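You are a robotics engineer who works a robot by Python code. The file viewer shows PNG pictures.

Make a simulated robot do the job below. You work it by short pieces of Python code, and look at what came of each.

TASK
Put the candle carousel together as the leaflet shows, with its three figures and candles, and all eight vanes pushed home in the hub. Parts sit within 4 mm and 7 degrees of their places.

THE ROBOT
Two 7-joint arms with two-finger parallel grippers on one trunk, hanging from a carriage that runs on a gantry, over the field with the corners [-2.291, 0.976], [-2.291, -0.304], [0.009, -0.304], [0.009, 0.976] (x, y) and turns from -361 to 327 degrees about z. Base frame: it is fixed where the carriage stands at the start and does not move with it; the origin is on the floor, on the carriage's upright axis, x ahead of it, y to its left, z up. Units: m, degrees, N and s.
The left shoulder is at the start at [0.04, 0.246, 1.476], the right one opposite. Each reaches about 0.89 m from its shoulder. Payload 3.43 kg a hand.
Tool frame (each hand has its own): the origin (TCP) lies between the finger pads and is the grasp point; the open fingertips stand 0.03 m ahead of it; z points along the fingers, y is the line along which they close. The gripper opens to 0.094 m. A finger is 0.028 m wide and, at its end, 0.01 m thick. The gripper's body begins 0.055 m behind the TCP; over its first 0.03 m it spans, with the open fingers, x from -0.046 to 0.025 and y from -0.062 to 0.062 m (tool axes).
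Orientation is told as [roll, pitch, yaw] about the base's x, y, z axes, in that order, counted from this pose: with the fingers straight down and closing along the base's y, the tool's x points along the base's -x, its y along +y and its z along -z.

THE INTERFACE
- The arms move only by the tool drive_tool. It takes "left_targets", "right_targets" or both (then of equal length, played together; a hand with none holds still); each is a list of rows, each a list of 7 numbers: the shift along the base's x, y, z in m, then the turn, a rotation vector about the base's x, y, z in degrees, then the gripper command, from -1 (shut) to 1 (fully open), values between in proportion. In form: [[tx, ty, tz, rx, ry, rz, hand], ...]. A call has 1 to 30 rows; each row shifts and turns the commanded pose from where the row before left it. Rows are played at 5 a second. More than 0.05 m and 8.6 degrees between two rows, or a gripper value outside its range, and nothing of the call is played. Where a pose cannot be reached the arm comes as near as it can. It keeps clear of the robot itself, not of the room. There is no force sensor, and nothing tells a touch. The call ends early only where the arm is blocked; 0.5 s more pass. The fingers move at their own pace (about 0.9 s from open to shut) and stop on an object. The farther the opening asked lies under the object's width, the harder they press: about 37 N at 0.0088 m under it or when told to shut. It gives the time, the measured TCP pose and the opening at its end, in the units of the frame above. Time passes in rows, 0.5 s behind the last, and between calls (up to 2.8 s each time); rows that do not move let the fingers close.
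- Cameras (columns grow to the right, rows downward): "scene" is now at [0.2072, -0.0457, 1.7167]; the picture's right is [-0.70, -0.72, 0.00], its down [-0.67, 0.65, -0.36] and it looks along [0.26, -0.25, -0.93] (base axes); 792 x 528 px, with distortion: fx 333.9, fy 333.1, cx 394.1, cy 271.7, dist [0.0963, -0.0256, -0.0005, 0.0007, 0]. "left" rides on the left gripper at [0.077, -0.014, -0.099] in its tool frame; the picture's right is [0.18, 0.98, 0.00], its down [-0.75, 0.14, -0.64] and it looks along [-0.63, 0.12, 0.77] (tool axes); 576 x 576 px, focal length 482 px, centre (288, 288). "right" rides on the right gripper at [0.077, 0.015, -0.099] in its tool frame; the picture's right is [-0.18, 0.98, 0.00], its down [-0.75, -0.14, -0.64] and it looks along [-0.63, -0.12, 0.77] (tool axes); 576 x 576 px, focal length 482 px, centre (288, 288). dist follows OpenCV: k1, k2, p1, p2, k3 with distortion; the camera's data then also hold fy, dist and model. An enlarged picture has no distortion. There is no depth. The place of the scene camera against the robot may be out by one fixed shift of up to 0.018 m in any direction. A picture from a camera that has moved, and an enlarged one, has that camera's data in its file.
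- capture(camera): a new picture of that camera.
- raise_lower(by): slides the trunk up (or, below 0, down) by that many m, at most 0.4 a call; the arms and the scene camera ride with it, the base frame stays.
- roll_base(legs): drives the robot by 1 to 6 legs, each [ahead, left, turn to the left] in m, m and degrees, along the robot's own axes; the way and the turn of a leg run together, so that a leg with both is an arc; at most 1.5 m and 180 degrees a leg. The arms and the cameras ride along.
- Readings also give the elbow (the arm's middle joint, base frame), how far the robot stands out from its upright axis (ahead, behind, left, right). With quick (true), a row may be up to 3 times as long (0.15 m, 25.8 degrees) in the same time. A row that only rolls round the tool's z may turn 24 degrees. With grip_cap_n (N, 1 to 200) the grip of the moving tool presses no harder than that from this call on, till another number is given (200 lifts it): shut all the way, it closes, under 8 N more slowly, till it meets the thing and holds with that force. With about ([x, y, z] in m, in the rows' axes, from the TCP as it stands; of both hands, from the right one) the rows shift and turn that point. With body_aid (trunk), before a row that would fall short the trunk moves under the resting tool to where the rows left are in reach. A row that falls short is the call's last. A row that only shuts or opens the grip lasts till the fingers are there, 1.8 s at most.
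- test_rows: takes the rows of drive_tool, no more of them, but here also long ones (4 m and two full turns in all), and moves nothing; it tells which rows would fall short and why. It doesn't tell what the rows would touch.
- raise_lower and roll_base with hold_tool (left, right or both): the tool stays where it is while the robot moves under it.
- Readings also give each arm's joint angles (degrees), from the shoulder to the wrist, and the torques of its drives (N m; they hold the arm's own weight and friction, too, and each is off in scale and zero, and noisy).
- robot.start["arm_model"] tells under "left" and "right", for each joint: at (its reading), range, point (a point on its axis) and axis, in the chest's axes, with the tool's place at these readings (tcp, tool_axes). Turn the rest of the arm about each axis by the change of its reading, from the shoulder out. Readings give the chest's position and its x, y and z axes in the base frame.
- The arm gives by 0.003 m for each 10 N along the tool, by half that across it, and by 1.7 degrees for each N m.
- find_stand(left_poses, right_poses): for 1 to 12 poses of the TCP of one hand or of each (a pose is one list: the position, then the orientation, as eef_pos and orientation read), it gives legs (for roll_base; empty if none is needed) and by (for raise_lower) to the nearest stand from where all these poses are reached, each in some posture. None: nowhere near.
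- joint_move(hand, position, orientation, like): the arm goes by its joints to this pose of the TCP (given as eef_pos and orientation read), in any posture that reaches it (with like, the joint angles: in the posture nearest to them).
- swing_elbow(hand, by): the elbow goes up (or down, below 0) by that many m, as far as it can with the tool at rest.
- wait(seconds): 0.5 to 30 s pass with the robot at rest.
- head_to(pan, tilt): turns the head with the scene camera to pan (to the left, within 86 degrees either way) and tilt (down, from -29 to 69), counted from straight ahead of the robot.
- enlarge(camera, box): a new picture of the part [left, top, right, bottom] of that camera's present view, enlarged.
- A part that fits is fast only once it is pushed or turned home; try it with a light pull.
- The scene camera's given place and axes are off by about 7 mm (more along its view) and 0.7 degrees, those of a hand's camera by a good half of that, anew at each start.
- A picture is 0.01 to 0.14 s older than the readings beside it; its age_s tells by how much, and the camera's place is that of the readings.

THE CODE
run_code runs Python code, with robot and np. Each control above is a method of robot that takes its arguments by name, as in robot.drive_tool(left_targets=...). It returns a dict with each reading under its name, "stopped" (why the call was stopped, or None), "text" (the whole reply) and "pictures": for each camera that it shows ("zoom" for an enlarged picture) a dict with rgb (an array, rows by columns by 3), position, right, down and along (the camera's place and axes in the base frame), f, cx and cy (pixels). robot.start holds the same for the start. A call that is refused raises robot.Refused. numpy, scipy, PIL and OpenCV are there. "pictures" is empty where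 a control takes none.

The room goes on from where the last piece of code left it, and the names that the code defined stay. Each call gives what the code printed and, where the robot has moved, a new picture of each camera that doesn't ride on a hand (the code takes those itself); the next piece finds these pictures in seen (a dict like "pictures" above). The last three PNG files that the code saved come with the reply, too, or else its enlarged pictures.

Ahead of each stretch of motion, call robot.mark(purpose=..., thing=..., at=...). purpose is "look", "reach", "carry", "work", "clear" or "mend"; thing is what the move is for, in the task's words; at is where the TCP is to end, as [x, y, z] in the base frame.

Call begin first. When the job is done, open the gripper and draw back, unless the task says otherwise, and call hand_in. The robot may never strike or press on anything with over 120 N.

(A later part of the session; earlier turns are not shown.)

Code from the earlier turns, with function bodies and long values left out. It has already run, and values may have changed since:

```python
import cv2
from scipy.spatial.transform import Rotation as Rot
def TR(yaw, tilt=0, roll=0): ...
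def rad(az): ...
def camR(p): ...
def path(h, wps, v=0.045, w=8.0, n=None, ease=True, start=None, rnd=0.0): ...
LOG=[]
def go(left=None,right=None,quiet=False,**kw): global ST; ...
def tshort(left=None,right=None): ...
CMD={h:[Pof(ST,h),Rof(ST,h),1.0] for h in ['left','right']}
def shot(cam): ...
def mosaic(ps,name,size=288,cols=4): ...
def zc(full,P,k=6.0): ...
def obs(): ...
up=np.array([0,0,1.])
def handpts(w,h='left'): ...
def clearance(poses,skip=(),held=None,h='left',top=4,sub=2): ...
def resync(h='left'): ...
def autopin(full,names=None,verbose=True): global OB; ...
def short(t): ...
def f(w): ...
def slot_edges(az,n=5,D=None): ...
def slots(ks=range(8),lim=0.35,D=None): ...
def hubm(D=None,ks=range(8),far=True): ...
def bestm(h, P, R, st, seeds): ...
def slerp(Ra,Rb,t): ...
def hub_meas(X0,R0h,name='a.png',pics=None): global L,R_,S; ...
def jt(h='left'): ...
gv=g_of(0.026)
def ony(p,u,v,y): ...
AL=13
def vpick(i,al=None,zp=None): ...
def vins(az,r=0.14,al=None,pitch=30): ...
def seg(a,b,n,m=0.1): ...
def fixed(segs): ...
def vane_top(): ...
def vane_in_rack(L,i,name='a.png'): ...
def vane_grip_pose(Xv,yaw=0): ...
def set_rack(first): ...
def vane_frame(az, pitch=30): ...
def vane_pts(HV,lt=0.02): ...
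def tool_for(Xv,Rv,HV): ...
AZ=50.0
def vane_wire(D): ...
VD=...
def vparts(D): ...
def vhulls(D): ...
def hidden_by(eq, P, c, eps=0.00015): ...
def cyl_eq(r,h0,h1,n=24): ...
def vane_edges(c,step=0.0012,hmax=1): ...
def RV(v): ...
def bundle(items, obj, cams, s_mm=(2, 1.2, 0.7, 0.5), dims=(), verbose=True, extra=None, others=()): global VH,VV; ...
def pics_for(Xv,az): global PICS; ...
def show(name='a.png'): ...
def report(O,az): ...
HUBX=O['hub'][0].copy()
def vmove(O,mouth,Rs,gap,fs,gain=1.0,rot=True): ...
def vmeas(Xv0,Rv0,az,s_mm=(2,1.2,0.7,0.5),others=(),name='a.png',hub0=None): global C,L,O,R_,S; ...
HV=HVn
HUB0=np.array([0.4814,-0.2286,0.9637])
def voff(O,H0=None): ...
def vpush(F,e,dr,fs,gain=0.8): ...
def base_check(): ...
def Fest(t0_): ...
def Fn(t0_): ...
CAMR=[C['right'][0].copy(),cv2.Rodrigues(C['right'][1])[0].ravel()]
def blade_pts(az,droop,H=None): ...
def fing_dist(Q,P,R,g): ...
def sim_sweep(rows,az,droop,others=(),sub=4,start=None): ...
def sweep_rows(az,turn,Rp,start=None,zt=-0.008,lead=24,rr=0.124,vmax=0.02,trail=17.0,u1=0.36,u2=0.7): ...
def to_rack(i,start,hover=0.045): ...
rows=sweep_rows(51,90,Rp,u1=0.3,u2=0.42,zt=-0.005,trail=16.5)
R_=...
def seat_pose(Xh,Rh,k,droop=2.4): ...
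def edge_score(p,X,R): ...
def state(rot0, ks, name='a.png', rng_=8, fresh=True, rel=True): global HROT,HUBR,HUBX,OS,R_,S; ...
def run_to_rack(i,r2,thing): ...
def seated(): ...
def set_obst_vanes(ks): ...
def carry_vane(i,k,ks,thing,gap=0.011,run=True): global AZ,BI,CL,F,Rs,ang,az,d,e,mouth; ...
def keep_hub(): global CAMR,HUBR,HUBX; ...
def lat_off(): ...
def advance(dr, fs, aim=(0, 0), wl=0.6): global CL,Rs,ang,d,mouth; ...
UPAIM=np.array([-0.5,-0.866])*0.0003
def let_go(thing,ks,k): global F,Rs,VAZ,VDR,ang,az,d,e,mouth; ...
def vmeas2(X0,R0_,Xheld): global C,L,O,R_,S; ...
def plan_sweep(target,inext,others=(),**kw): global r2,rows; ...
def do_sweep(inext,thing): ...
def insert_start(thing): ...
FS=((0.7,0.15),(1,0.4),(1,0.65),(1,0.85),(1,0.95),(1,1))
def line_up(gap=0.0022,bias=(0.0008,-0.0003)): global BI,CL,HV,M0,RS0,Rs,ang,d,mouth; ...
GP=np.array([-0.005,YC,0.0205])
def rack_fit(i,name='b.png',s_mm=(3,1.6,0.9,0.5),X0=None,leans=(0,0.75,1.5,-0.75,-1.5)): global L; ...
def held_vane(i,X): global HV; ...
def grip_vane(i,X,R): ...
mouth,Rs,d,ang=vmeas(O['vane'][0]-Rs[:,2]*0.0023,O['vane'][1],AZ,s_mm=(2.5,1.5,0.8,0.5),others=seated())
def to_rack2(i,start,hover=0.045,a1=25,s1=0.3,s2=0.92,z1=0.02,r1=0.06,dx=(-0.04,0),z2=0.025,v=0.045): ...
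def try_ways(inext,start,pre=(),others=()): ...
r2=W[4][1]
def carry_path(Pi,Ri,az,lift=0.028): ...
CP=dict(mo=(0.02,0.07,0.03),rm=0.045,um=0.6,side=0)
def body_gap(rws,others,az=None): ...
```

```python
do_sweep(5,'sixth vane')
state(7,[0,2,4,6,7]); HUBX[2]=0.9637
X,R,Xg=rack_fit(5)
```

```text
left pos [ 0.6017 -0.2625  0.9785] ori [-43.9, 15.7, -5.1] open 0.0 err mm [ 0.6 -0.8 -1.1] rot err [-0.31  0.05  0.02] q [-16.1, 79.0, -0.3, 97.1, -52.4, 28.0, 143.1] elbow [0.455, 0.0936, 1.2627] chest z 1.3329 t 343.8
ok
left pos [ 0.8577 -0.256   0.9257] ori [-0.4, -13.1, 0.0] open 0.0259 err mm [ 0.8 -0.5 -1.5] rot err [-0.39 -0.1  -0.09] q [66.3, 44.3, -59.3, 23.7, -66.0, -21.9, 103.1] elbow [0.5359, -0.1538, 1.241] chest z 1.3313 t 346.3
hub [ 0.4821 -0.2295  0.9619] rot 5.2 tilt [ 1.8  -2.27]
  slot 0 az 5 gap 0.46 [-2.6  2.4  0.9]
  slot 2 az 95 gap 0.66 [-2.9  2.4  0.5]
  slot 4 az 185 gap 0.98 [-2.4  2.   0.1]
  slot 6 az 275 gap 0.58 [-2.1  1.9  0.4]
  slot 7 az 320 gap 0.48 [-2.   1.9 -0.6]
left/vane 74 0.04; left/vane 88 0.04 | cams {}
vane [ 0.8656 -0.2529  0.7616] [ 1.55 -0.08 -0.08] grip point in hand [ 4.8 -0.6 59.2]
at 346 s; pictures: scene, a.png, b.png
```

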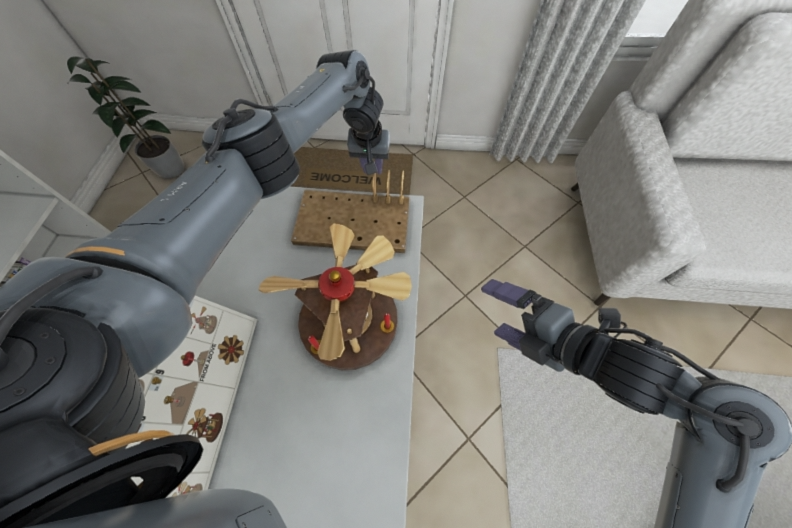

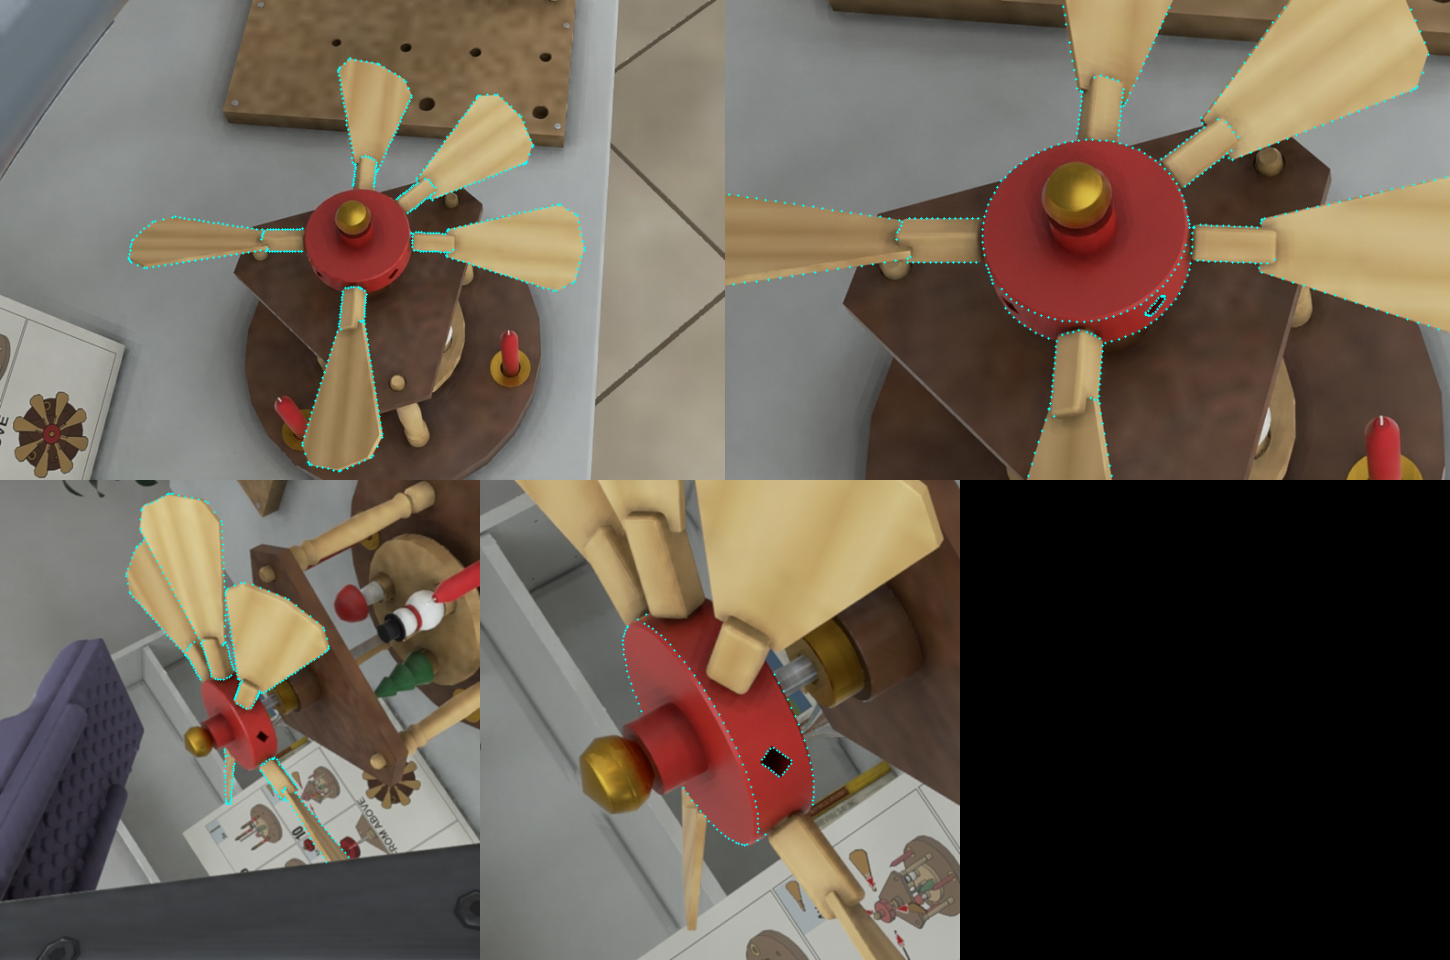

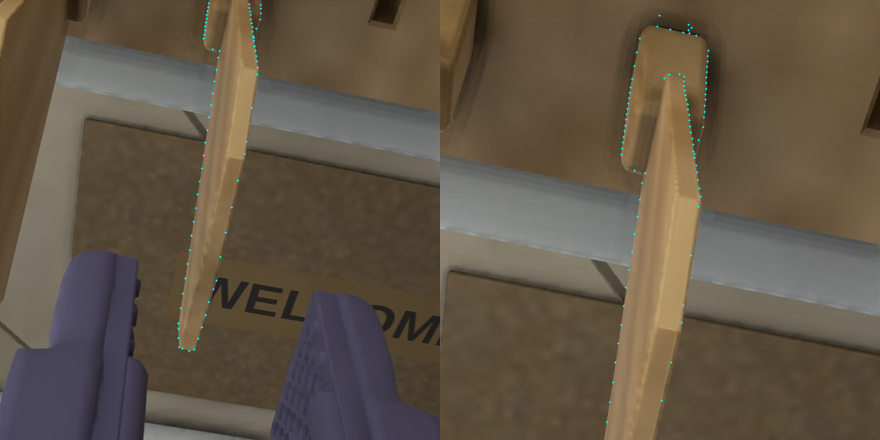

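```python
Pt=X+up*0.1055-TR(0,AL)@GP
t=short(tshort([(Pt,TR(0,AL),gv),(Pt-up*0.004,TR(0,AL),gv)])); print(Pt,t)
if t=='ok': grip_vane(5,X,R)
```

```text
[ 0.8561 -0.2531  0.8859] ok
left pos [ 0.8555 -0.2554  0.8871] ori [0.0, -13.1, -0.1] open 0.0259 err mm [-0.8 -1.5 -1.2] rot err [-0.17 -0.17 -0.16] q [66.3, 36.7, -53.8, 7.0, -58.3, -23.3, 89.9] elbow [0.5297, -0.1976, 1.234] chest z 1.3313 t 347.5
left/vane 48 0.04; left/vane 77 0.04 | cams {}
vane [ 0.8652 -0.2533  0.762 ] [ 1.54 -0.31  0.01] grip point in hand [-4.4 -1.4 22.5]
off [-0.   0.7  2.1]
left pos [ 0.8554 -0.2552  0.8871] ori [0.3, -13.1, -0.2] open 0.002 err mm [-0.9 -1.3 -1.2] rot err [ 0.12 -0.17 -0.19] q [66.3, 36.7, -53.6, 7.0, -58.3, -23.6, 89.7] elbow [0.5297, -0.1976, 1.234] chest z 1.3313 t 348.6
left/vane 19 0.03; left/vane 75 0.03 | cams {}
vane [ 0.8664 -0.2539  0.7629] [ 0.54 -0.07 -0.22] grip point in hand [-4.5  0.1 21.1]
[0.0195 0.0001 0.1239] 13.128766760057012 0.002
at 349 s; pictures: scene, b.png
```

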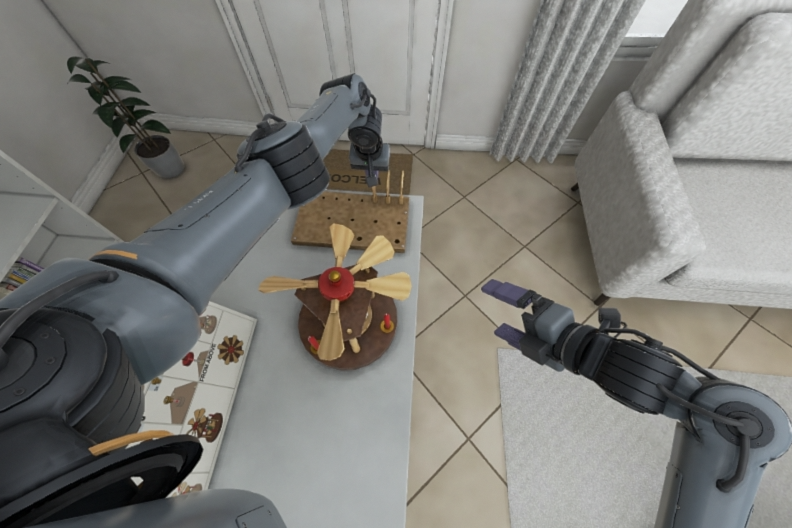

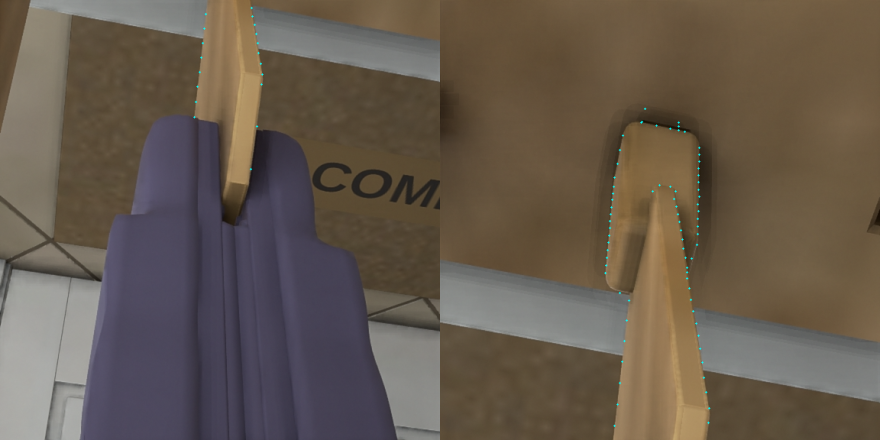

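```python
def carry_auto(i,k,ks,thing):
    global CP
    CP=dict(mo=(0.02,0.07+0.02*(i-4),0.03),rm=0.045,um=0.6,side=0)
    carry_vane(i,k,ks,thing,gap=0.008,run=False)
    Xv=HUBX+Rs[:,2]*(0.035+0.008+VD['lt']); Pi,Ri=tool_for(Xv,Rs,HV); p=carry_path(Pi,Ri,AZ)
    cl=clearance(p,held=vane_pts(HV),skip=('table','rack','v5','v6','v7','hubd'),top=8,sub=3); print(cl)
    if int(cl.split()[1])>=18: carry_vane(i,k,ks,thing,gap=0.008)
carry_auto(5,1,[0,2,4,6,7],'sixth vane')
```

```text
az 50.2 17 ok hubd 4 (vane, row 16); v6_2 18 (finger, row 0); v6_1 18 (finger, row 0); v6_0 20 (finger, row 0); v6_3 21 (finger, row 0); sv0_0 24 (vane, row 16)
sv0_0 24 (vane, row 16); sv2_0 26 (vane, row 16); sv0_4 26 (vane, row 12); knob 28 (vane, row 16); sv0_1 30 (vane, row 16); sv0_3 31 (vane, row 13); sv2_1 32 (vane, row 16); shaft 35 (vane, row 16)
az 50.2 17 ok hubd 4 (vane, row 16); v6_2 18 (finger, row 0); v6_1 18 (finger, row 0); v6_0 20 (finger, row 0); v6_3 21 (finger, row 0); sv0_0 24 (vane, row 16)
left pos [ 0.5962 -0.0813  0.9691] ori [-81.3, 32.1, -24.1] open 0.002 err mm [ 0.3  0.  -1.6] rot err [-0.09  0.46  0.08] q [45.8, 79.9, -100.2, 56.4, -51.8, 103.0, 109.7] elbow [0.4825, 0.0566, 1.2617] chest z 1.3294 t 352.6
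left/hub 64 0.16; left/vane 89 0.04; left/vane 50 0.04; scene/hub 148 0.05; scene/vane 98 0.08; scene/vane 121 0.07; right/hub 119 0.06; right/vane 80 0.05 | cams {'left': ([1.8, -0.3, -0.9], [0.23, 0.27, 0.09]), 'right': ([0.7, -2.3, -1.1], [-0.02, -0.2, 0.16])}
in hand [ 20.     0.05 123.37] [-0.02  0.93 -0.12]
slot az 50.4 hub [ 0.4816 -0.2297  0.9632] tilt [ 1.81 -2.11] | tip (x,y,gap) mm [ 0.24  1.2  10.64] ang [-0.11  0.95  0.63] shoulder gap 29.31
at 353 s; pictures: scene, a.png
```

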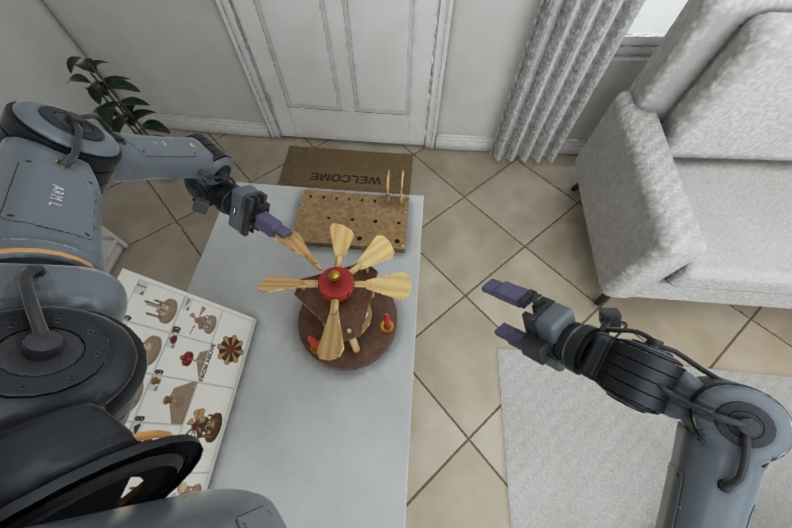

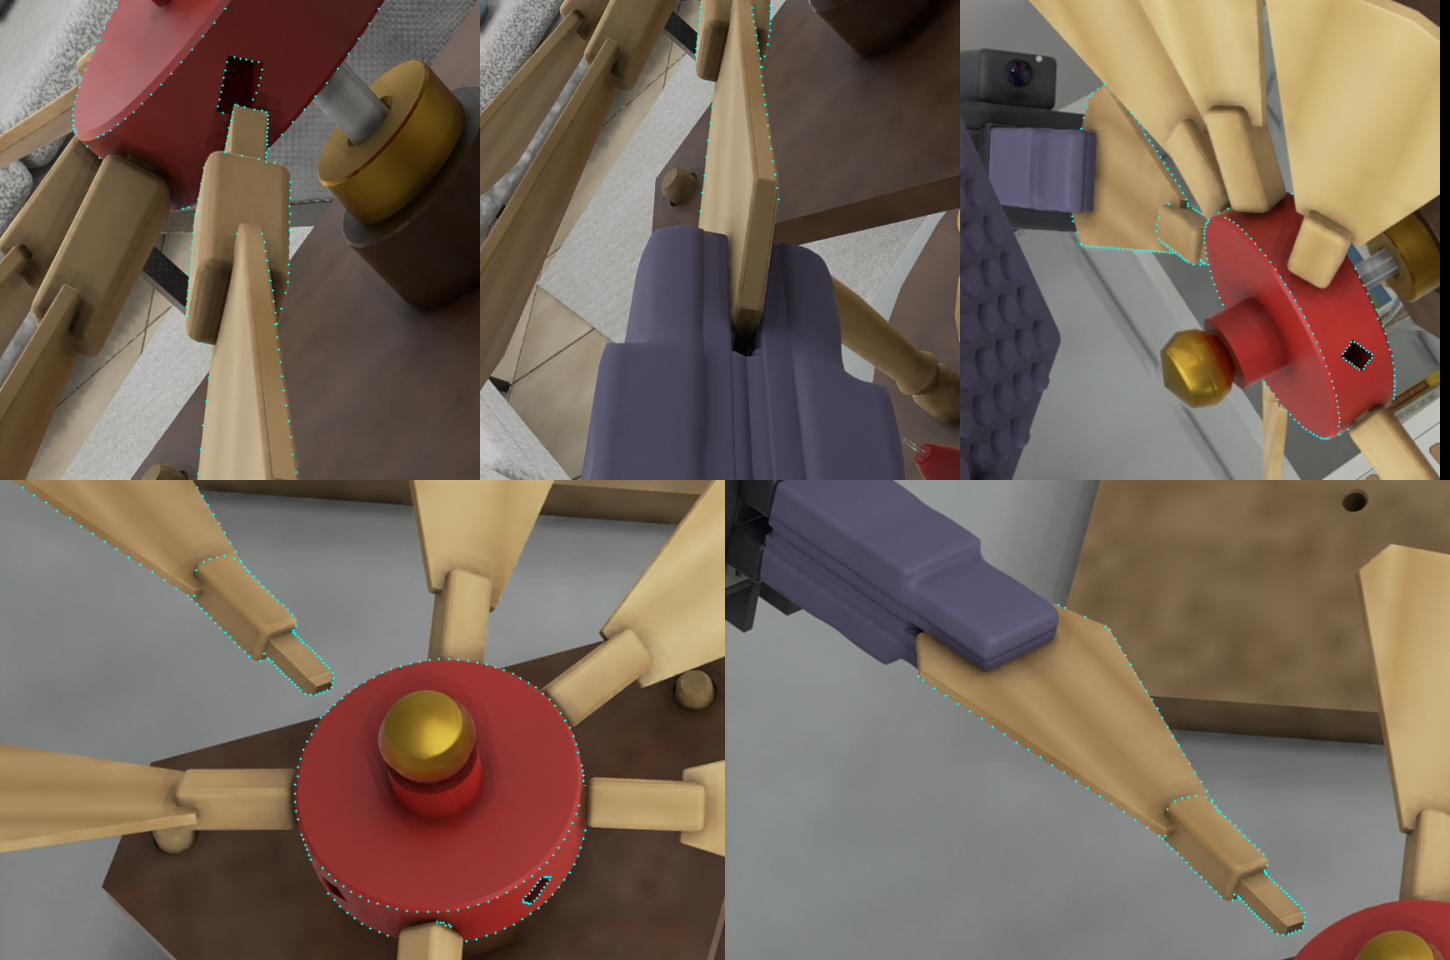

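```python
insert_start('sixth vane')
```

```text
left pos [ 0.5891 -0.0853  0.9722] ori [-80.9, 31.6, -23.4] open 0.002 err mm [ 0.3  0.9 -1.2] rot err [-0.04  0.73 -0.17] q [44.2, 80.7, -97.0, 58.4, -57.6, 101.1, 104.8] elbow [0.4809, 0.0575, 1.2683] chest z 1.3294 t 353.6
left/hub 53 0.09; left/vane 91 0.04; left/vane 39 0.05; scene/hub 148 0.05; scene/vane 90 0.05; scene/vane 110 0.04; right/hub 119 0.07; right/vane 80 0.06 | cams {'left': ([1.3, -0.9, -3.5], [0.19, 0.19, 0.09]), 'right': ([0.7, -2.2, -1.2], [-0.03, -0.21, 0.16])}
in hand [ 20.07   0.05 123.48] [ 0.01 -0.09  0.03]
slot az 50.5 hub [ 0.4816 -0.2297  0.9632] tilt [ 1.87 -2.05] | tip (x,y,gap) mm [-1.54  0.04  2.92] ang [0.11 0.36 0.22] shoulder gap 21.60
steer [ 0.93 -0.03]
[0.5848, -0.0909, 0.9723] [5.39, 16.72, 6.07, -2.25, -0.36, 1.0, -0.1]
left/hub 48 0.07; left/vane 78 0.04; left/vane 47 0.04; scene/hub 145 0.05; scene/vane 81 0.06; scene/vane 100 0.05; right/hub 119 0.06; right/vane 71 0.08 | cams {'left': ([-0.1, -0.6, -1.9], [0.28, 0.21, 0.34]), 'right': ([0.9, -2.1, -1.2], [-0.03, -0.21, 0.17])}
in hand [ 20.15   0.03 123.44] [-0.05  0.18  0.04]
slot az 50.4 hub [ 0.4817 -0.2297  0.9631] tilt [ 1.89 -2.07] | tip (x,y,gap) mm [-0.63 -0.32 -3.99] ang [-0.06  0.33  0.25] shoulder gap 14.69
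tip off -0.53 -0.31 hub shift [0.05 0.05 0.04]
at 355 s; pictures: scene, a.png
```

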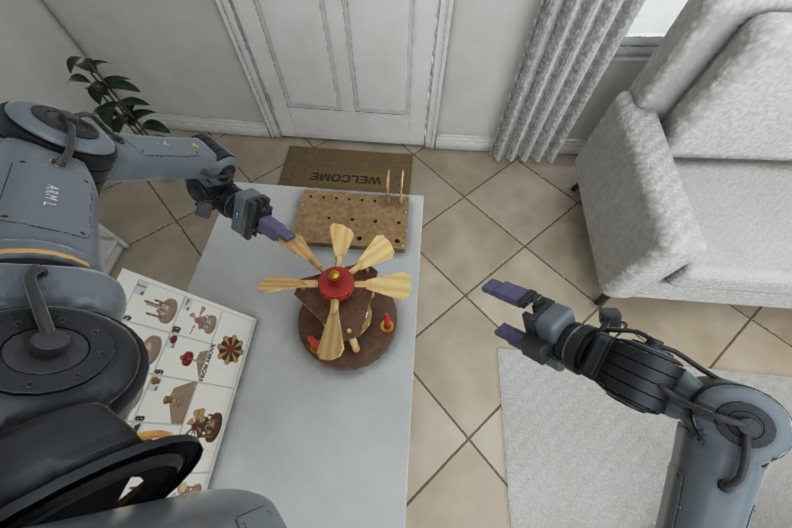

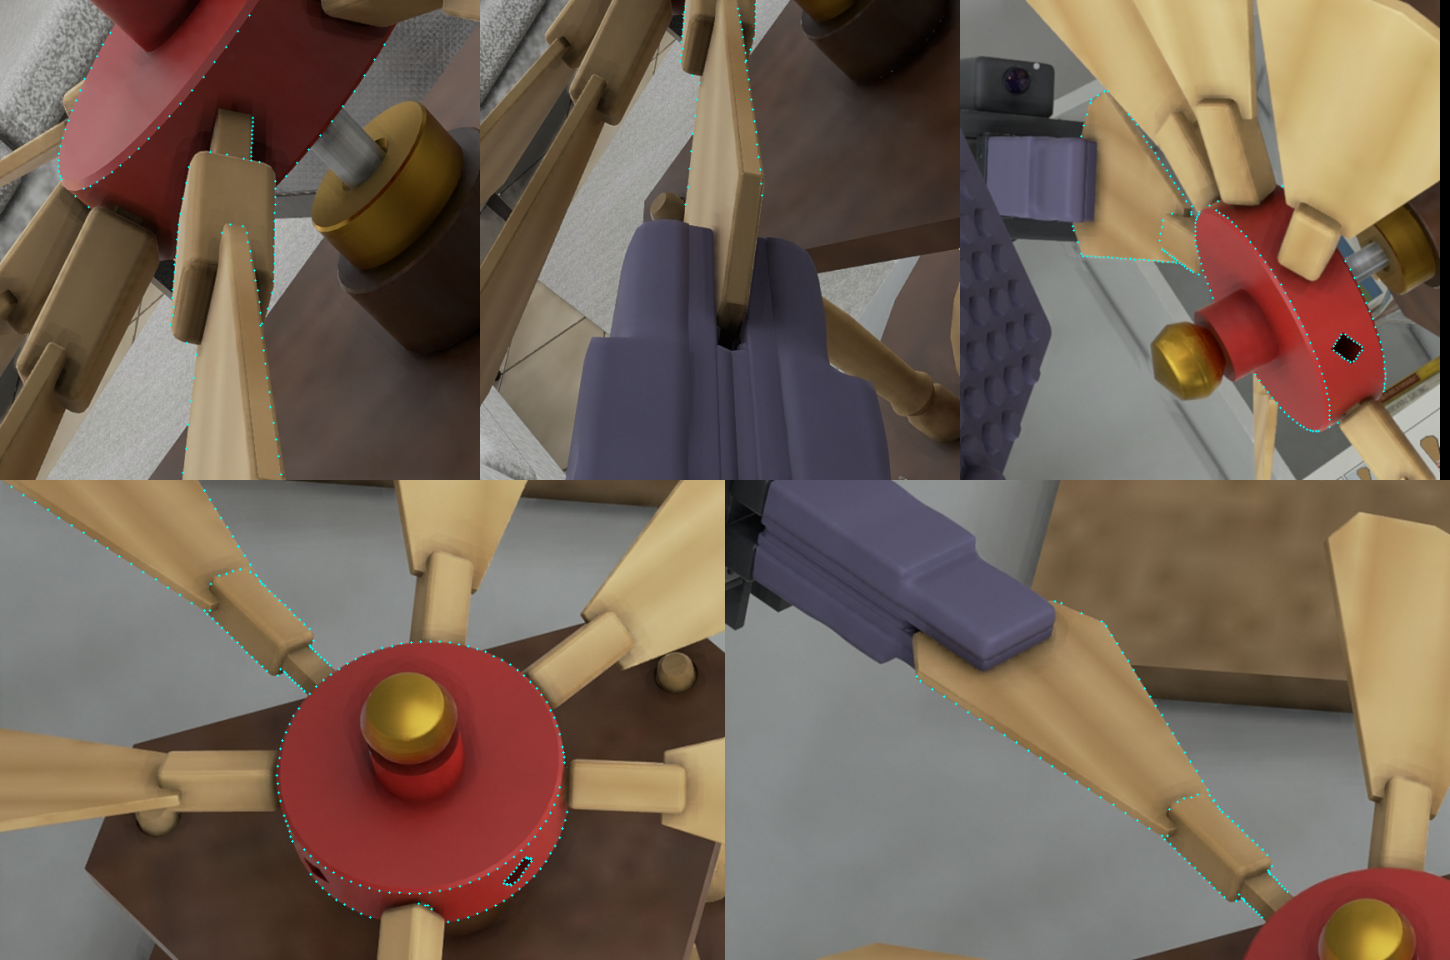

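```python
advance(d[2]+VD['lt']+0.0012,FS,aim=UPAIM)
```

```text
steer [ 0.11 -0.08]
[0.575, -0.104, 0.9721] [5.82, 17.84, 6.04, -1.82, -0.34, 1.22, 0.0]
left/hub 51 0.06; left/vane 66 0.04; left/vane 49 0.05; scene/hub 140 0.05; scene/vane 60 0.05; scene/vane 75 0.04; right/hub 130 0.07; right/vane 47 0.09 | cams {'left': ([-1.7, -0.8, -0.8], [0.33, 0.12, 0.38]), 'right': ([0.8, -2.3, -1.1], [-0.03, -0.21, 0.15])}
in hand [ 20.25   0.14 122.91] [-0.04  0.33 -0.03]
slot az 49.3 hub [ 0.4804 -0.2312  0.9631] tilt [ 0.8  -2.78] | tip (x,y,gap) mm [ -0.4   -0.59 -18.44] ang [-1.62  0.01  0.06] shoulder gap 0.23
tip off -0.23 -1.06 hub shift [ 0.06  0.02 -1.97]
at 356 s; pictures: scene, a.png
```

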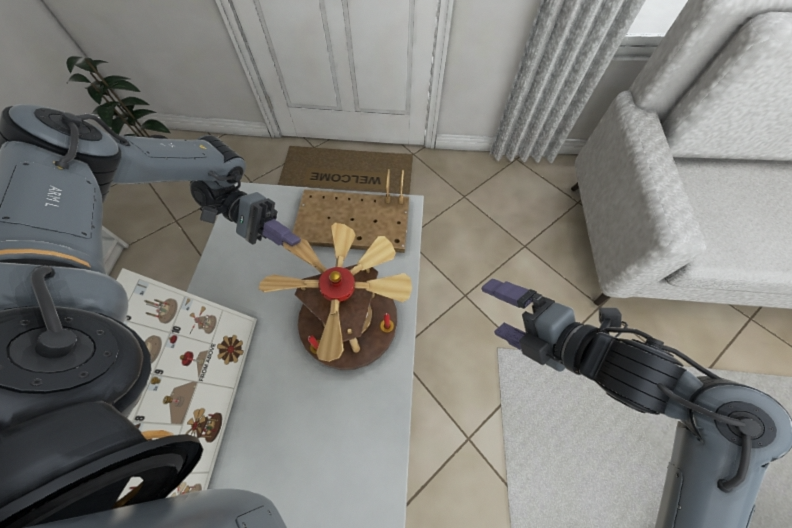

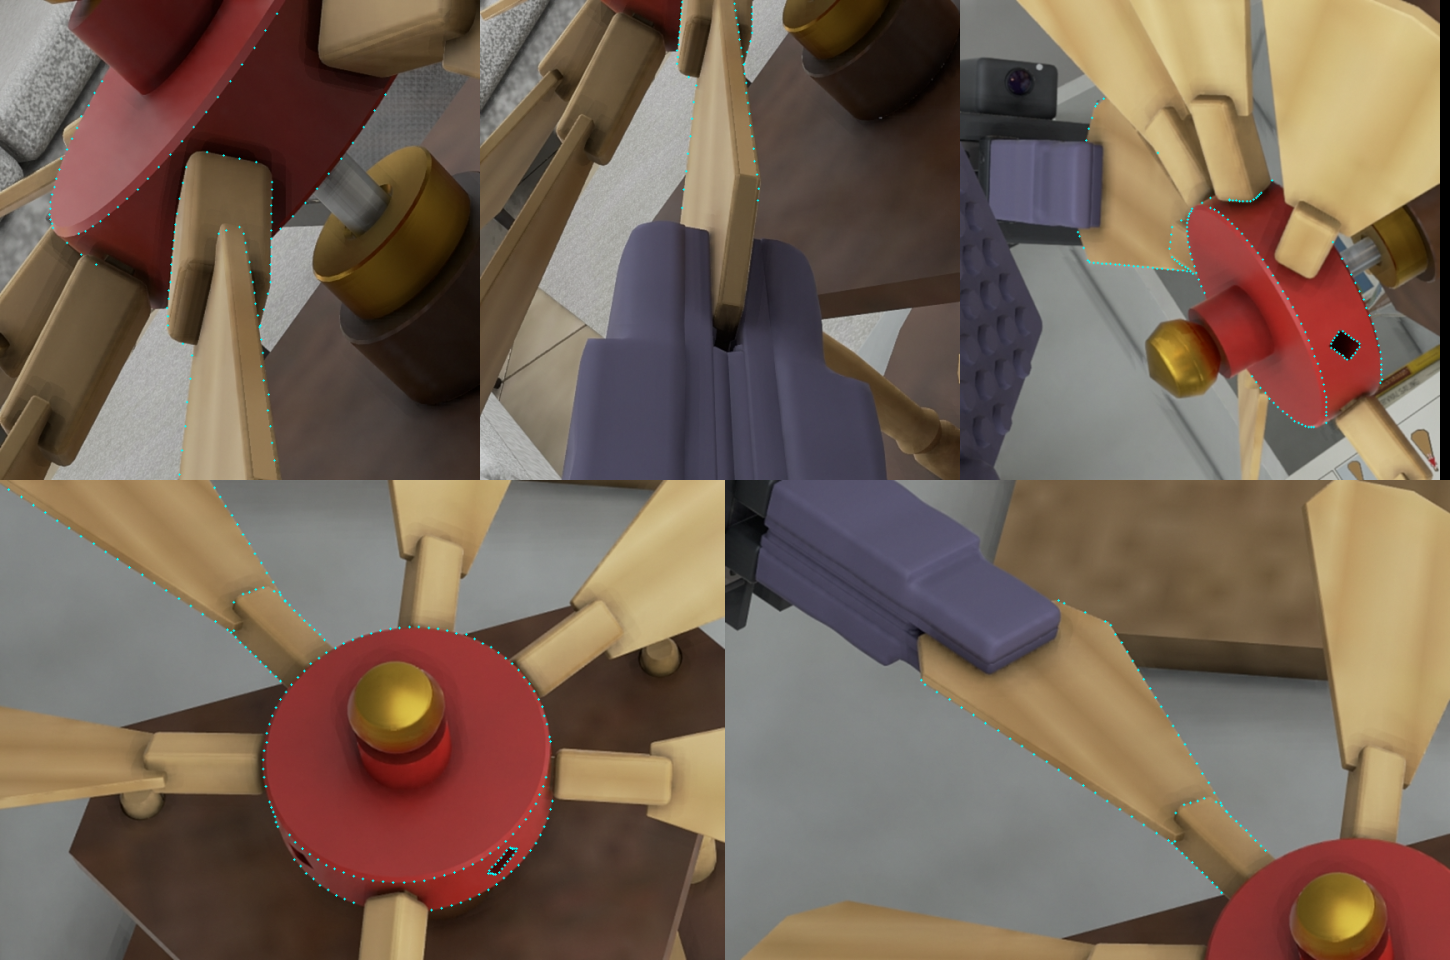

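```python
let_go('sixth vane',[0,2,4,6,7,1],1)
print(VAZ,VDR)
ok=plan_sweep(-38.0,6,others=(45,135,225,270,315))
body_gap(rows+r2,(45,135,225,270,315))
sh=lambda rws,dz:[(P+up*dz,R__,g) for P,R__,g in rws]
P0,R0c,g0=CMD['left']
for dz in (0.04,0.06,0.075,0.09):
    ins=[(P0+rad(VAZ)*0.07,R0c,g0),(P0+rad(VAZ)*0.03,R0c,g0),(P0,R0c,g0),(P0-rad(VAZ)*0.004,R0c,g0)]
    print(dz,'insert',short(tshort(sh(ins,dz))),'| sweep',short(tshort(sh([(P0,R0c,g0)]+rows,dz))))
    for i in (6,7):
        r_=to_rack(i,rows[-1]); print('   pick',i,short(tshort(sh(rows[::2]+r_+[(vpick(i)[0]-up*0.004,TR(0,AL),gv)],dz)))[:110])
```

```text
left/hub 52 0.05; left/vane 59 0.03; left/vane 71 0.04; scene/hub 150 0.05; scene/vane 61 0.06; scene/vane 81 0.07; right/hub 117 0.06; right/vane 37 0.07 | cams {'left': ([-0.5, 0.2, -0.6], [0.37, 0.27, 0.2]), 'right': ([0.8, -2.2, -1.2], [-0.04, -0.22, 0.16])}
slot az 49.5 hub [ 0.482  -0.2293  0.963 ] tilt [ 2.21 -0.97] | tip (x,y,gap) mm [ -0.32  -0.59 -18.39] ang [-2.42  1.5   0.33] shoulder gap 0.26
vane az 49.5 elev -3.55 pitch 32.6 | tip r 16.54 t -0.98 z -0.24 | hub shift [-0.08 -0.92 -0.71]
49.502234043139104 3.5468860538929867
20 9 end -40.497765956860896 neighbour 14 [(np.float64(49.5), 8), (np.float64(49.5), 8), (np.float64(49.5), 21), (np.float64(49.5), 28), (np.float64(49.5), 24), (np.float64(49.5), 20), (np.float64(49.5), 4), (np.float64(44.8), 2), (np.float64(36.8), 2)] ok v6_2 22 (finger, row 28); v6_1 22 (finger, row 28); v7_2 25 (finger, row 28)
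end -40.5 finger-neighbour 14 {'finger': (np.float64(0.0018), 16), 'body': (np.float64(0.0128), 19), 'box': (np.float64(0.0344), 19), 'wrist': (np.float64(0.0525), 19), 'wrist6': (np.float64(0.0952), 19), 'cam': (np.float64(0.085), 13), 'rod': (np.float64(0.0919), 14)}
0.04 insert ok | sweep ok
   pick 6 ok
   pick 7 ok
0.06 insert ok | sweep ok
   pick 6 ok
   pick 7 ok
0.075 insert ok | sweep ok
   pick 6 ok
   pick 7 ok
0.09 insert ok | sweep ok
   pick 6 ok
   pick 7 ok
at 357 s; pictures: scene, a.png
```

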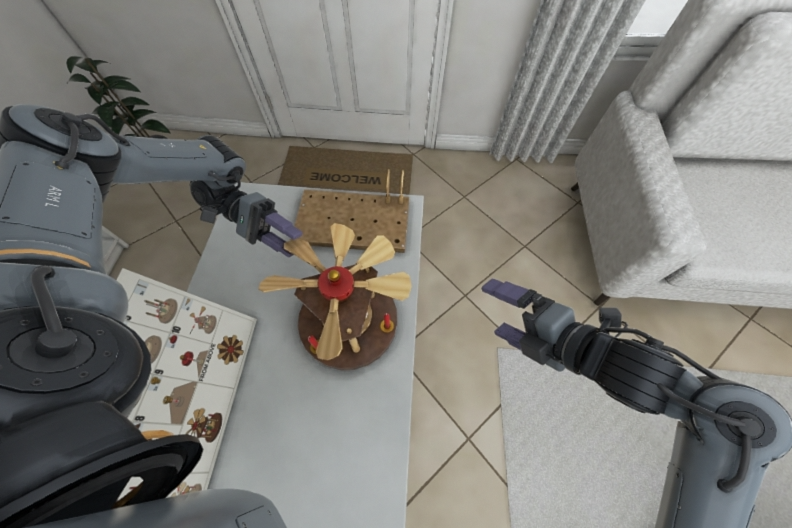

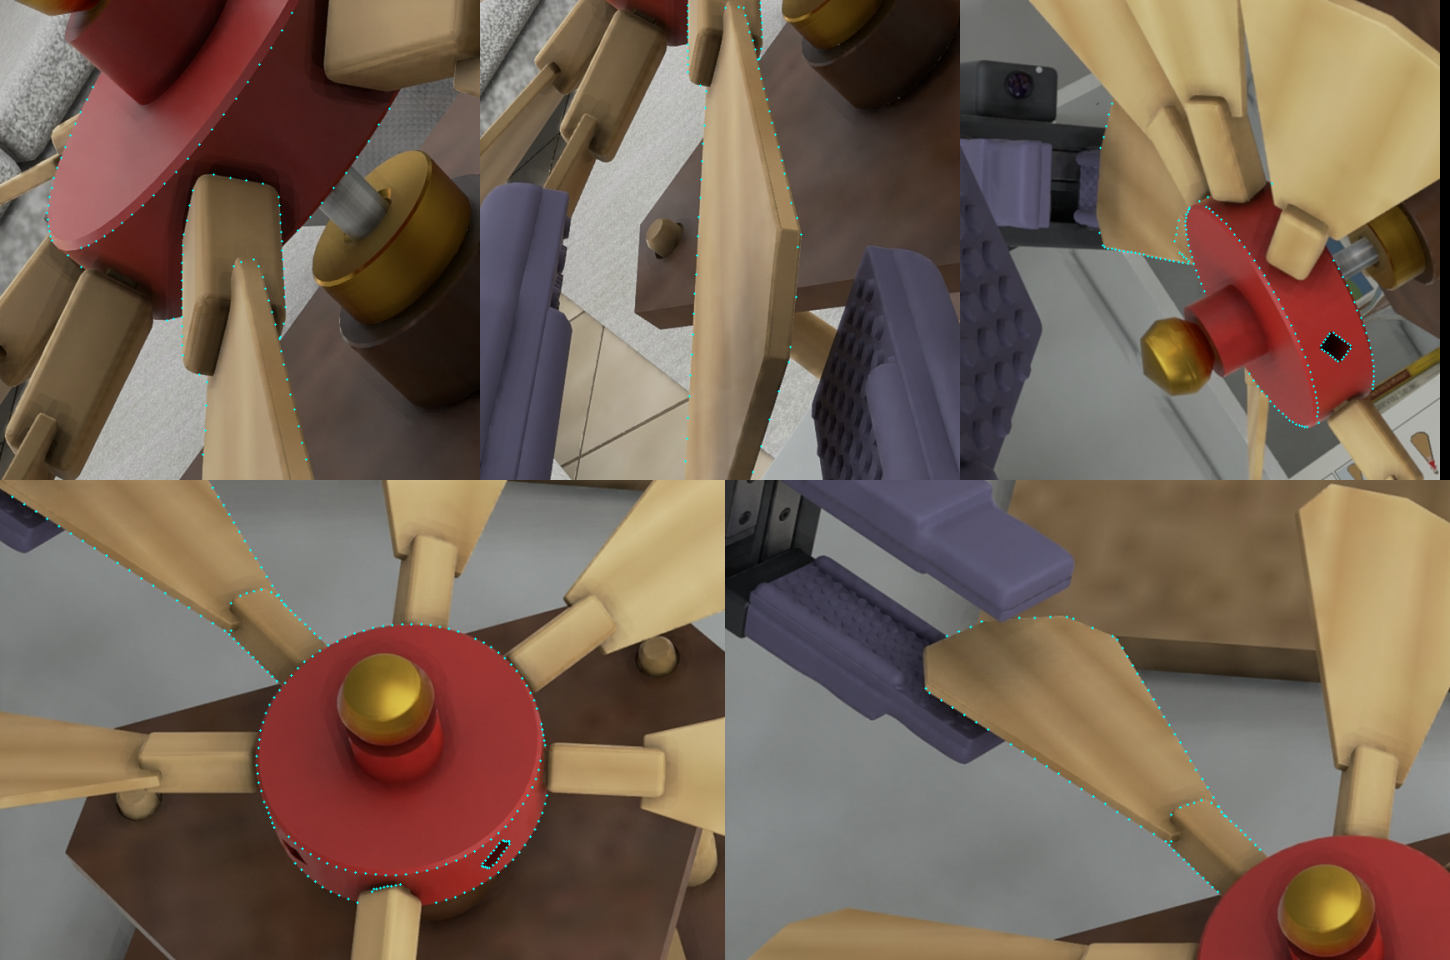

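```python
DZ=0.065
Pp,Rp=vpick(6); P0,R0c,_=rows[-1]; a=np.degrees(np.arctan2(*(P0-HUB0)[1::-1])); A=P0+rad(a+90)*0.012+rad(a)*0.012+up*0.012
r2=[(A,R0c,-1)]+path('left',[(A+rad(a+25)*0.06+up*0.02,slerp(R0c,Rp,0.3),gv),(Pp+[-0.04,0,0.045+DZ+0.008],slerp(R0c,Rp,0.92),gv),(Pp+up*(0.045+DZ),Rp,gv)],start=(A,R0c,-1),v=0.045,ease=False)
t=short(tshort(rows+r2)); print(len(rows+r2),t); body_gap(rows+r2,(45,135,225,270,315))
if t=='ok':
    go(rows[:2],quiet=True)
    robot.mark(purpose='work',thing='hub (turn to the next slot)',at=[float(x) for x in rows[-1][0]]); go(rows[2:])
    t=short(tshort(r2)); print(t)
    if t=='ok':
        robot.mark(purpose='reach',thing='seventh vane',at=[float(x) for x in Pp]); go(r2)
        state(-83,[0,2,4,6,7,1]); HUBX[2]=0.9637
```

```text
28 ok
end -40.5 finger-neighbour 14 {'finger': (np.float64(0.0018), 16), 'body': (np.float64(0.0128), 19), 'box': (np.float64(0.0344), 19), 'wrist': (np.float64(0.0525), 19), 'wrist6': (np.float64(0.0952), 19), 'cam': (np.float64(0.085), 13), 'rod': (np.float64(0.0919), 14)}
left pos [ 0.6017 -0.2599  0.9803] ori [-42.7, 16.7, -5.0] open 0.0 err mm [-0.9 -0.3  0.6] rot err [ 0.14 -0.17 -0.13] q [-14.7, 82.4, -4.5, 97.5, -49.2, 30.1, 146.1] elbow [0.459, 0.0926, 1.2774] chest z 1.3306 t 364.8
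ok
left pos [ 0.8546 -0.2971  0.9943] ori [-0.2, -13.1, 0.2] open 0.026 err mm [-2.3 -1.6  2.1] rot err [-0.19 -0.1   0.15] q [75.9, 43.7, -68.0, 28.2, -74.1, -21.0, 113.2] elbow [0.5412, -0.1672, 1.2779] chest z 1.3308 t 367.1
hub [ 0.4822 -0.2296  0.9625] rot -83.7 tilt [-0.52 -3.03]
  slot 0 az 276 gap 0.63 [-2.2  1.7 -0.5]
  slot 2 az 6 gap 0.32 [-2.7  2.2  0.9]
  slot 4 az 96 gap 0.42 [-3.   2.1  0.6]
  slot 6 az 186 gap 0.77 [-2.6  1.7  0.1]
  slot 7 az 231 gap 0.96 [-0.5  1.1  1. ]
  slot 1 az 321 gap 0.28 [-2.   1.7 -0.4]
at 367 s; pictures: scene, a.png
```

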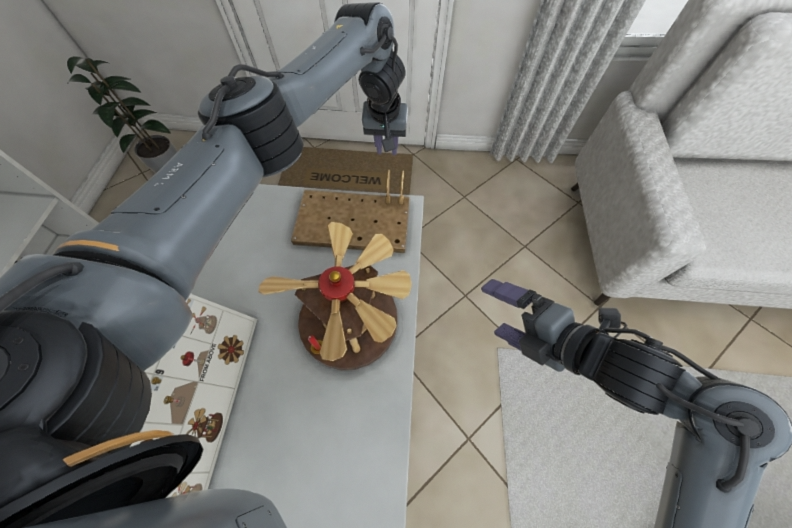

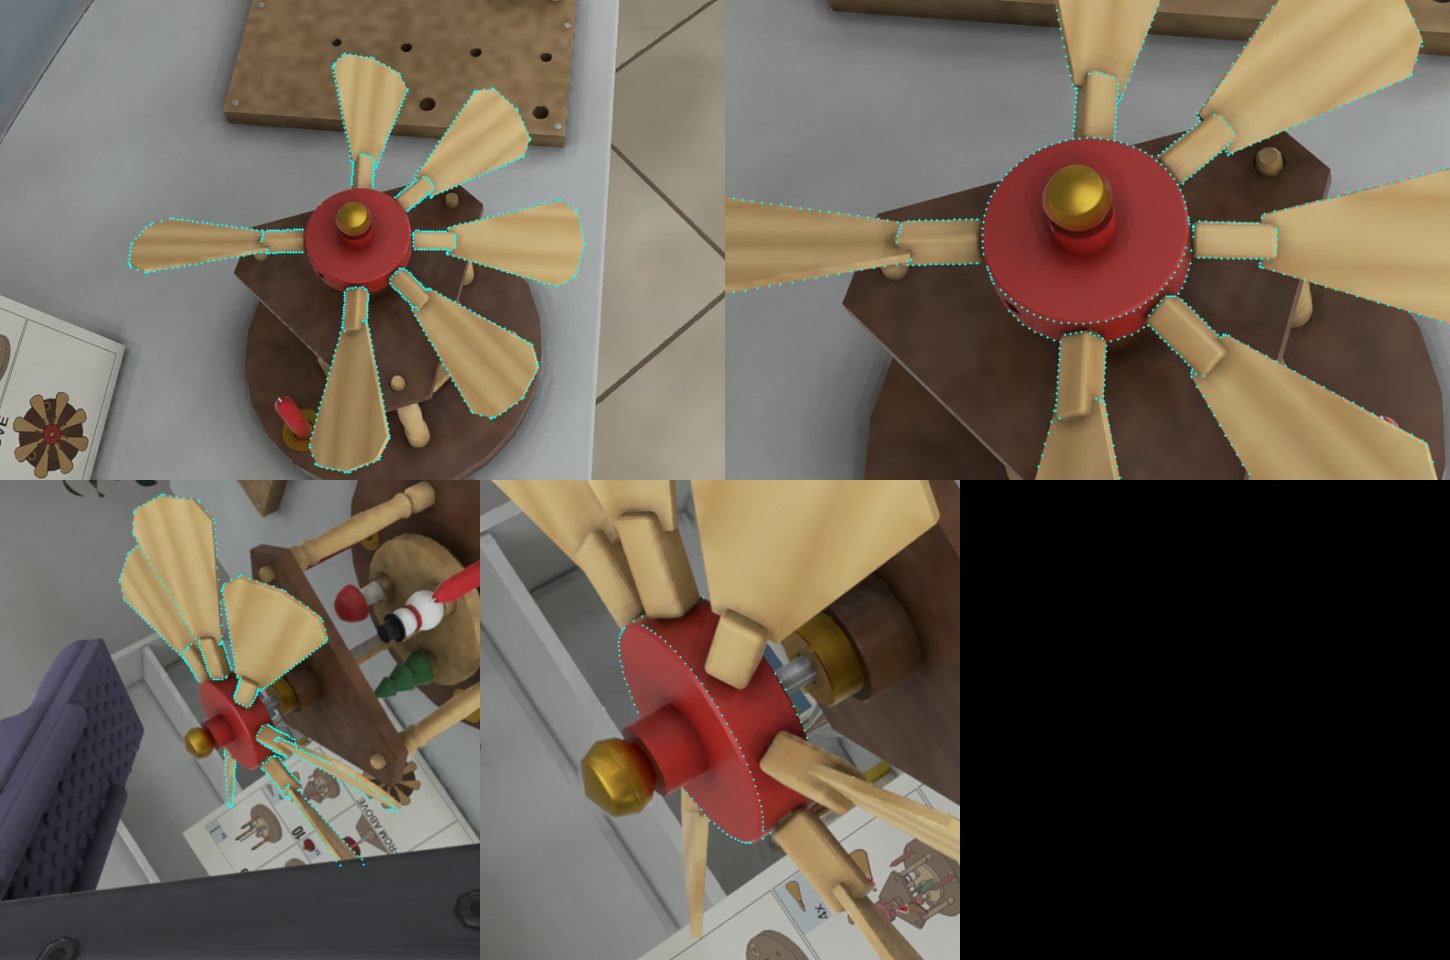

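```python
OS_old={k:[v[0].copy(),v[1].copy()] for k,v in OS.items()}; Rold=R_
ST=robot.raise_lower(by=-DZ,hold_tool='right'); LOG.append(ST['text']); print(ST['text'][:900])
resync('left'); resync('right'); print(CMD['left'][0],vpick(6)[0])
S=shot('scene'); autopin(S); R_=obs()
print(np.array(R_['position'])-np.array(Rold['position']),np.degrees(Rot.from_matrix(camR(R_)@camR(Rold).T).as_rotvec()))
ks=[0,2,4,6,7,1]; zR=zc(R_,HUB0,4); zR2=zc(R_,HUB0,1.6); zS=zc(S,HUB0,6.5); zf=zc(S,HUB0,3.0)
items=[(zR,'hub')]+[(zR2,f'v{k}') for k in (0,2,4,1)]
O_,C_=bundle(items,{k:[v[0],v[1],1e-5,1e-4] for k,v in OS.items() if k in ('hub','v0','v2','v4','v1')},dict(right=[CAMR[0],CAMR[1],0.003,0.006]),s_mm=(6,4,2.5,1.5,0.8,0.5),others=[OS['v6'],OS['v7']])
mosaic([zR2,zR],'a.png',480,2)
X,R,Xg=rack_fit(6)
```

```text
clock: 368.7
left_eef_pos: [0.8567, -0.2961, 0.9297]
left_orientation: [-0.2, -13.2, 0.2]
left_opening: 0.026
left_joint angles: [76.5, 43.8, -71.3, 28.6, -73.4, -18.5, 114.5]
left_joint torques: [19.38, 4.79, 6.19, 1.42, 0.55, 0.05, -0.1]
left_elbow: [0.5426, -0.168, 1.2157]
right_eef_pos: [0.4153, -0.545, 1.0377]
right_orientation: [-54.5, -1.7, 134.5]
right_opening: 0.0942
right_joint angles: [43.7, 7.0, -32.0, 91.2, -83.7, -18.3, -40.5]
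right_joint torques: [19.06, -5.3, 6.26, 7.07, 1.71, 0.67, -0.06]
right_elbow: [0.0218, -0.6777, 1.0408]
trunk travel left (down, up): [-0.419, 0.362]
robot x, y, heading: [0.0082, -0.2799, -44.9]
stands out: [0.656, 0.094, 0.63, 0.342]
chest position: [0.0078, -0.2816, 1.2688]
chest axes: [[0.7095, -0.7047, 0.0], [0.7047, 0.7095, 0.0001], [-0.0001, 0.0, 1.0]]
head pan, tilt: [49.9, 62.1]
[ 0.8563 -0.2955  0.9294] [ 0.8569 -0.2955  0.8822]
scene pin ['s1', 's2', 's3', 's4', 'kC'] [-0.31  0.52  0.5 ] [-0.038  0.022  0.004] res 0.3
[ 0.0002 -0.0005  0.0004] [-0.0493 -0.0167 -0.0179]
right/hub 81 0.04; right/v0 94 0.08; right/v2 50 0.11; right/v4 41 0.10; right/v1 94 0.13 | cams {'right': ([0.4, -2.3, -1.9], [0.02, -0.12, 0.06])}
left/vane 74 0.03; left/vane 88 0.04 | cams {}
vane [ 0.8656 -0.2925  0.7606] [ 1.4  0.1 -0. ] grip point in hand [ 4.9 -0.3 63.6]
at 369 s; pictures: scene, a.png, b.png
```

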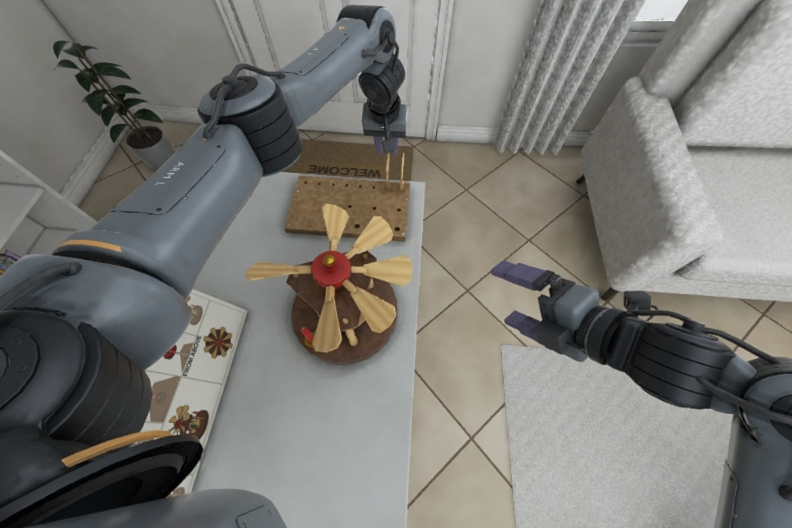

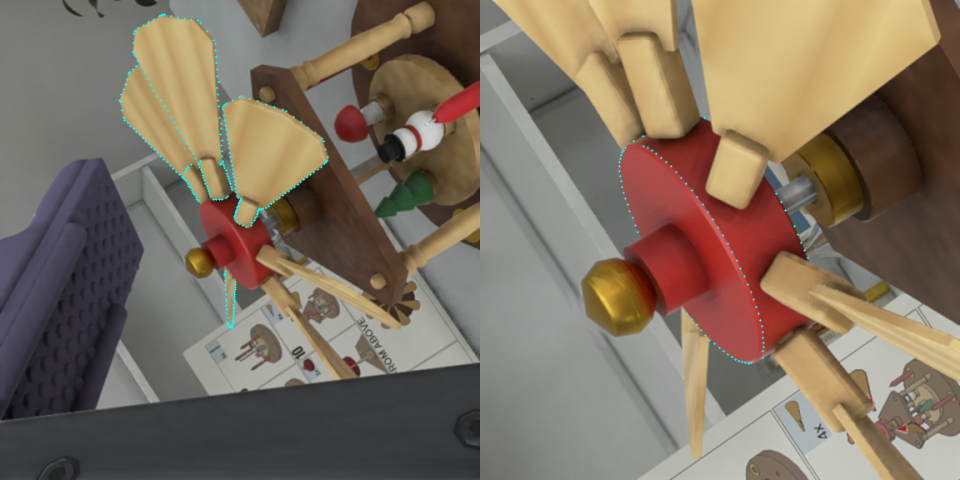

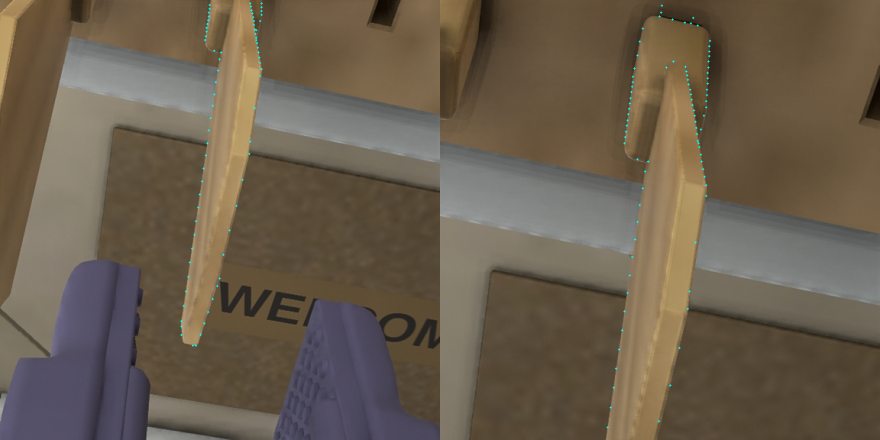

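```python
CAMR=[C_['right'][0].copy(),cv2.Rodrigues(C_['right'][1])[0].ravel()]
state(-83.7,[0,2,4,6,7,1],rng_=1); HUBX[2]=0.9637
Pt=X+up*0.1055-TR(0,AL)@GP
t=short(tshort([(Pt,TR(0,AL),gv),(Pt-up*0.004,TR(0,AL),gv)])); print(Pt,t)
if t=='ok': grip_vane(6,X,R)
```

```text
hub [ 0.4821 -0.2295  0.9626] rot -83.8 tilt [-0.45 -3.08]
  slot 0 az 276 gap 0.62 [-2.2  1.6 -0.1]
  slot 2 az 6 gap 0.34 [-2.8  1.9  0.2]
  slot 4 az 96 gap 0.37 [-3.   1.9  0.6]
  slot 6 az 186 gap 0.85 [-2.1  1.3  0.4]
  slot 7 az 231 gap 1.68 [0.8 0.8 2.5]
  slot 1 az 321 gap 0.57 [-1.5  1.3 -3.9]
[ 0.8561 -0.2927  0.885 ] ok
left pos [ 0.8574 -0.2935  0.8848] ori [0.0, -12.7, -0.2] open 0.026 err mm [ 0.9  0.  -1.5] rot err [ 0.1   0.26 -0.07] q [74.1, 38.0, -72.3, 16.5, -67.7, -14.8, 107.4] elbow [0.5366, -0.201, 1.1967] chest z 1.2688 t 370.0
left/vane 49 0.04; left/vane 75 0.03 | cams {}
vane [ 0.8665 -0.2927  0.7618] [ 1.43 -0.1  -0.07] grip point in hand [-4.4 -1.6 20.8]
off [0.4 0.3 0.3]
left pos [ 0.8574 -0.2931  0.885 ] ori [0.1, -12.7, -0.2] open 0.0021 err mm [ 0.9  0.4 -1.3] rot err [ 0.2   0.26 -0.05] q [74.1, 38.0, -72.3, 16.4, -67.7, -14.9, 107.4] elbow [0.5356, -0.1968, 1.1988] chest z 1.2688 t 370.9
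left/vane 17 0.02; left/vane 74 0.04 | cams {}
vane [ 0.8662 -0.293   0.7622] [ 0.09  0.15 -0.33] grip point in hand [-4.6  0.2 20.5]
[0.019  0.0001 0.1234] 12.953351613601045 0.0021
at 371 s; pictures: scene, a.png, b.png
```

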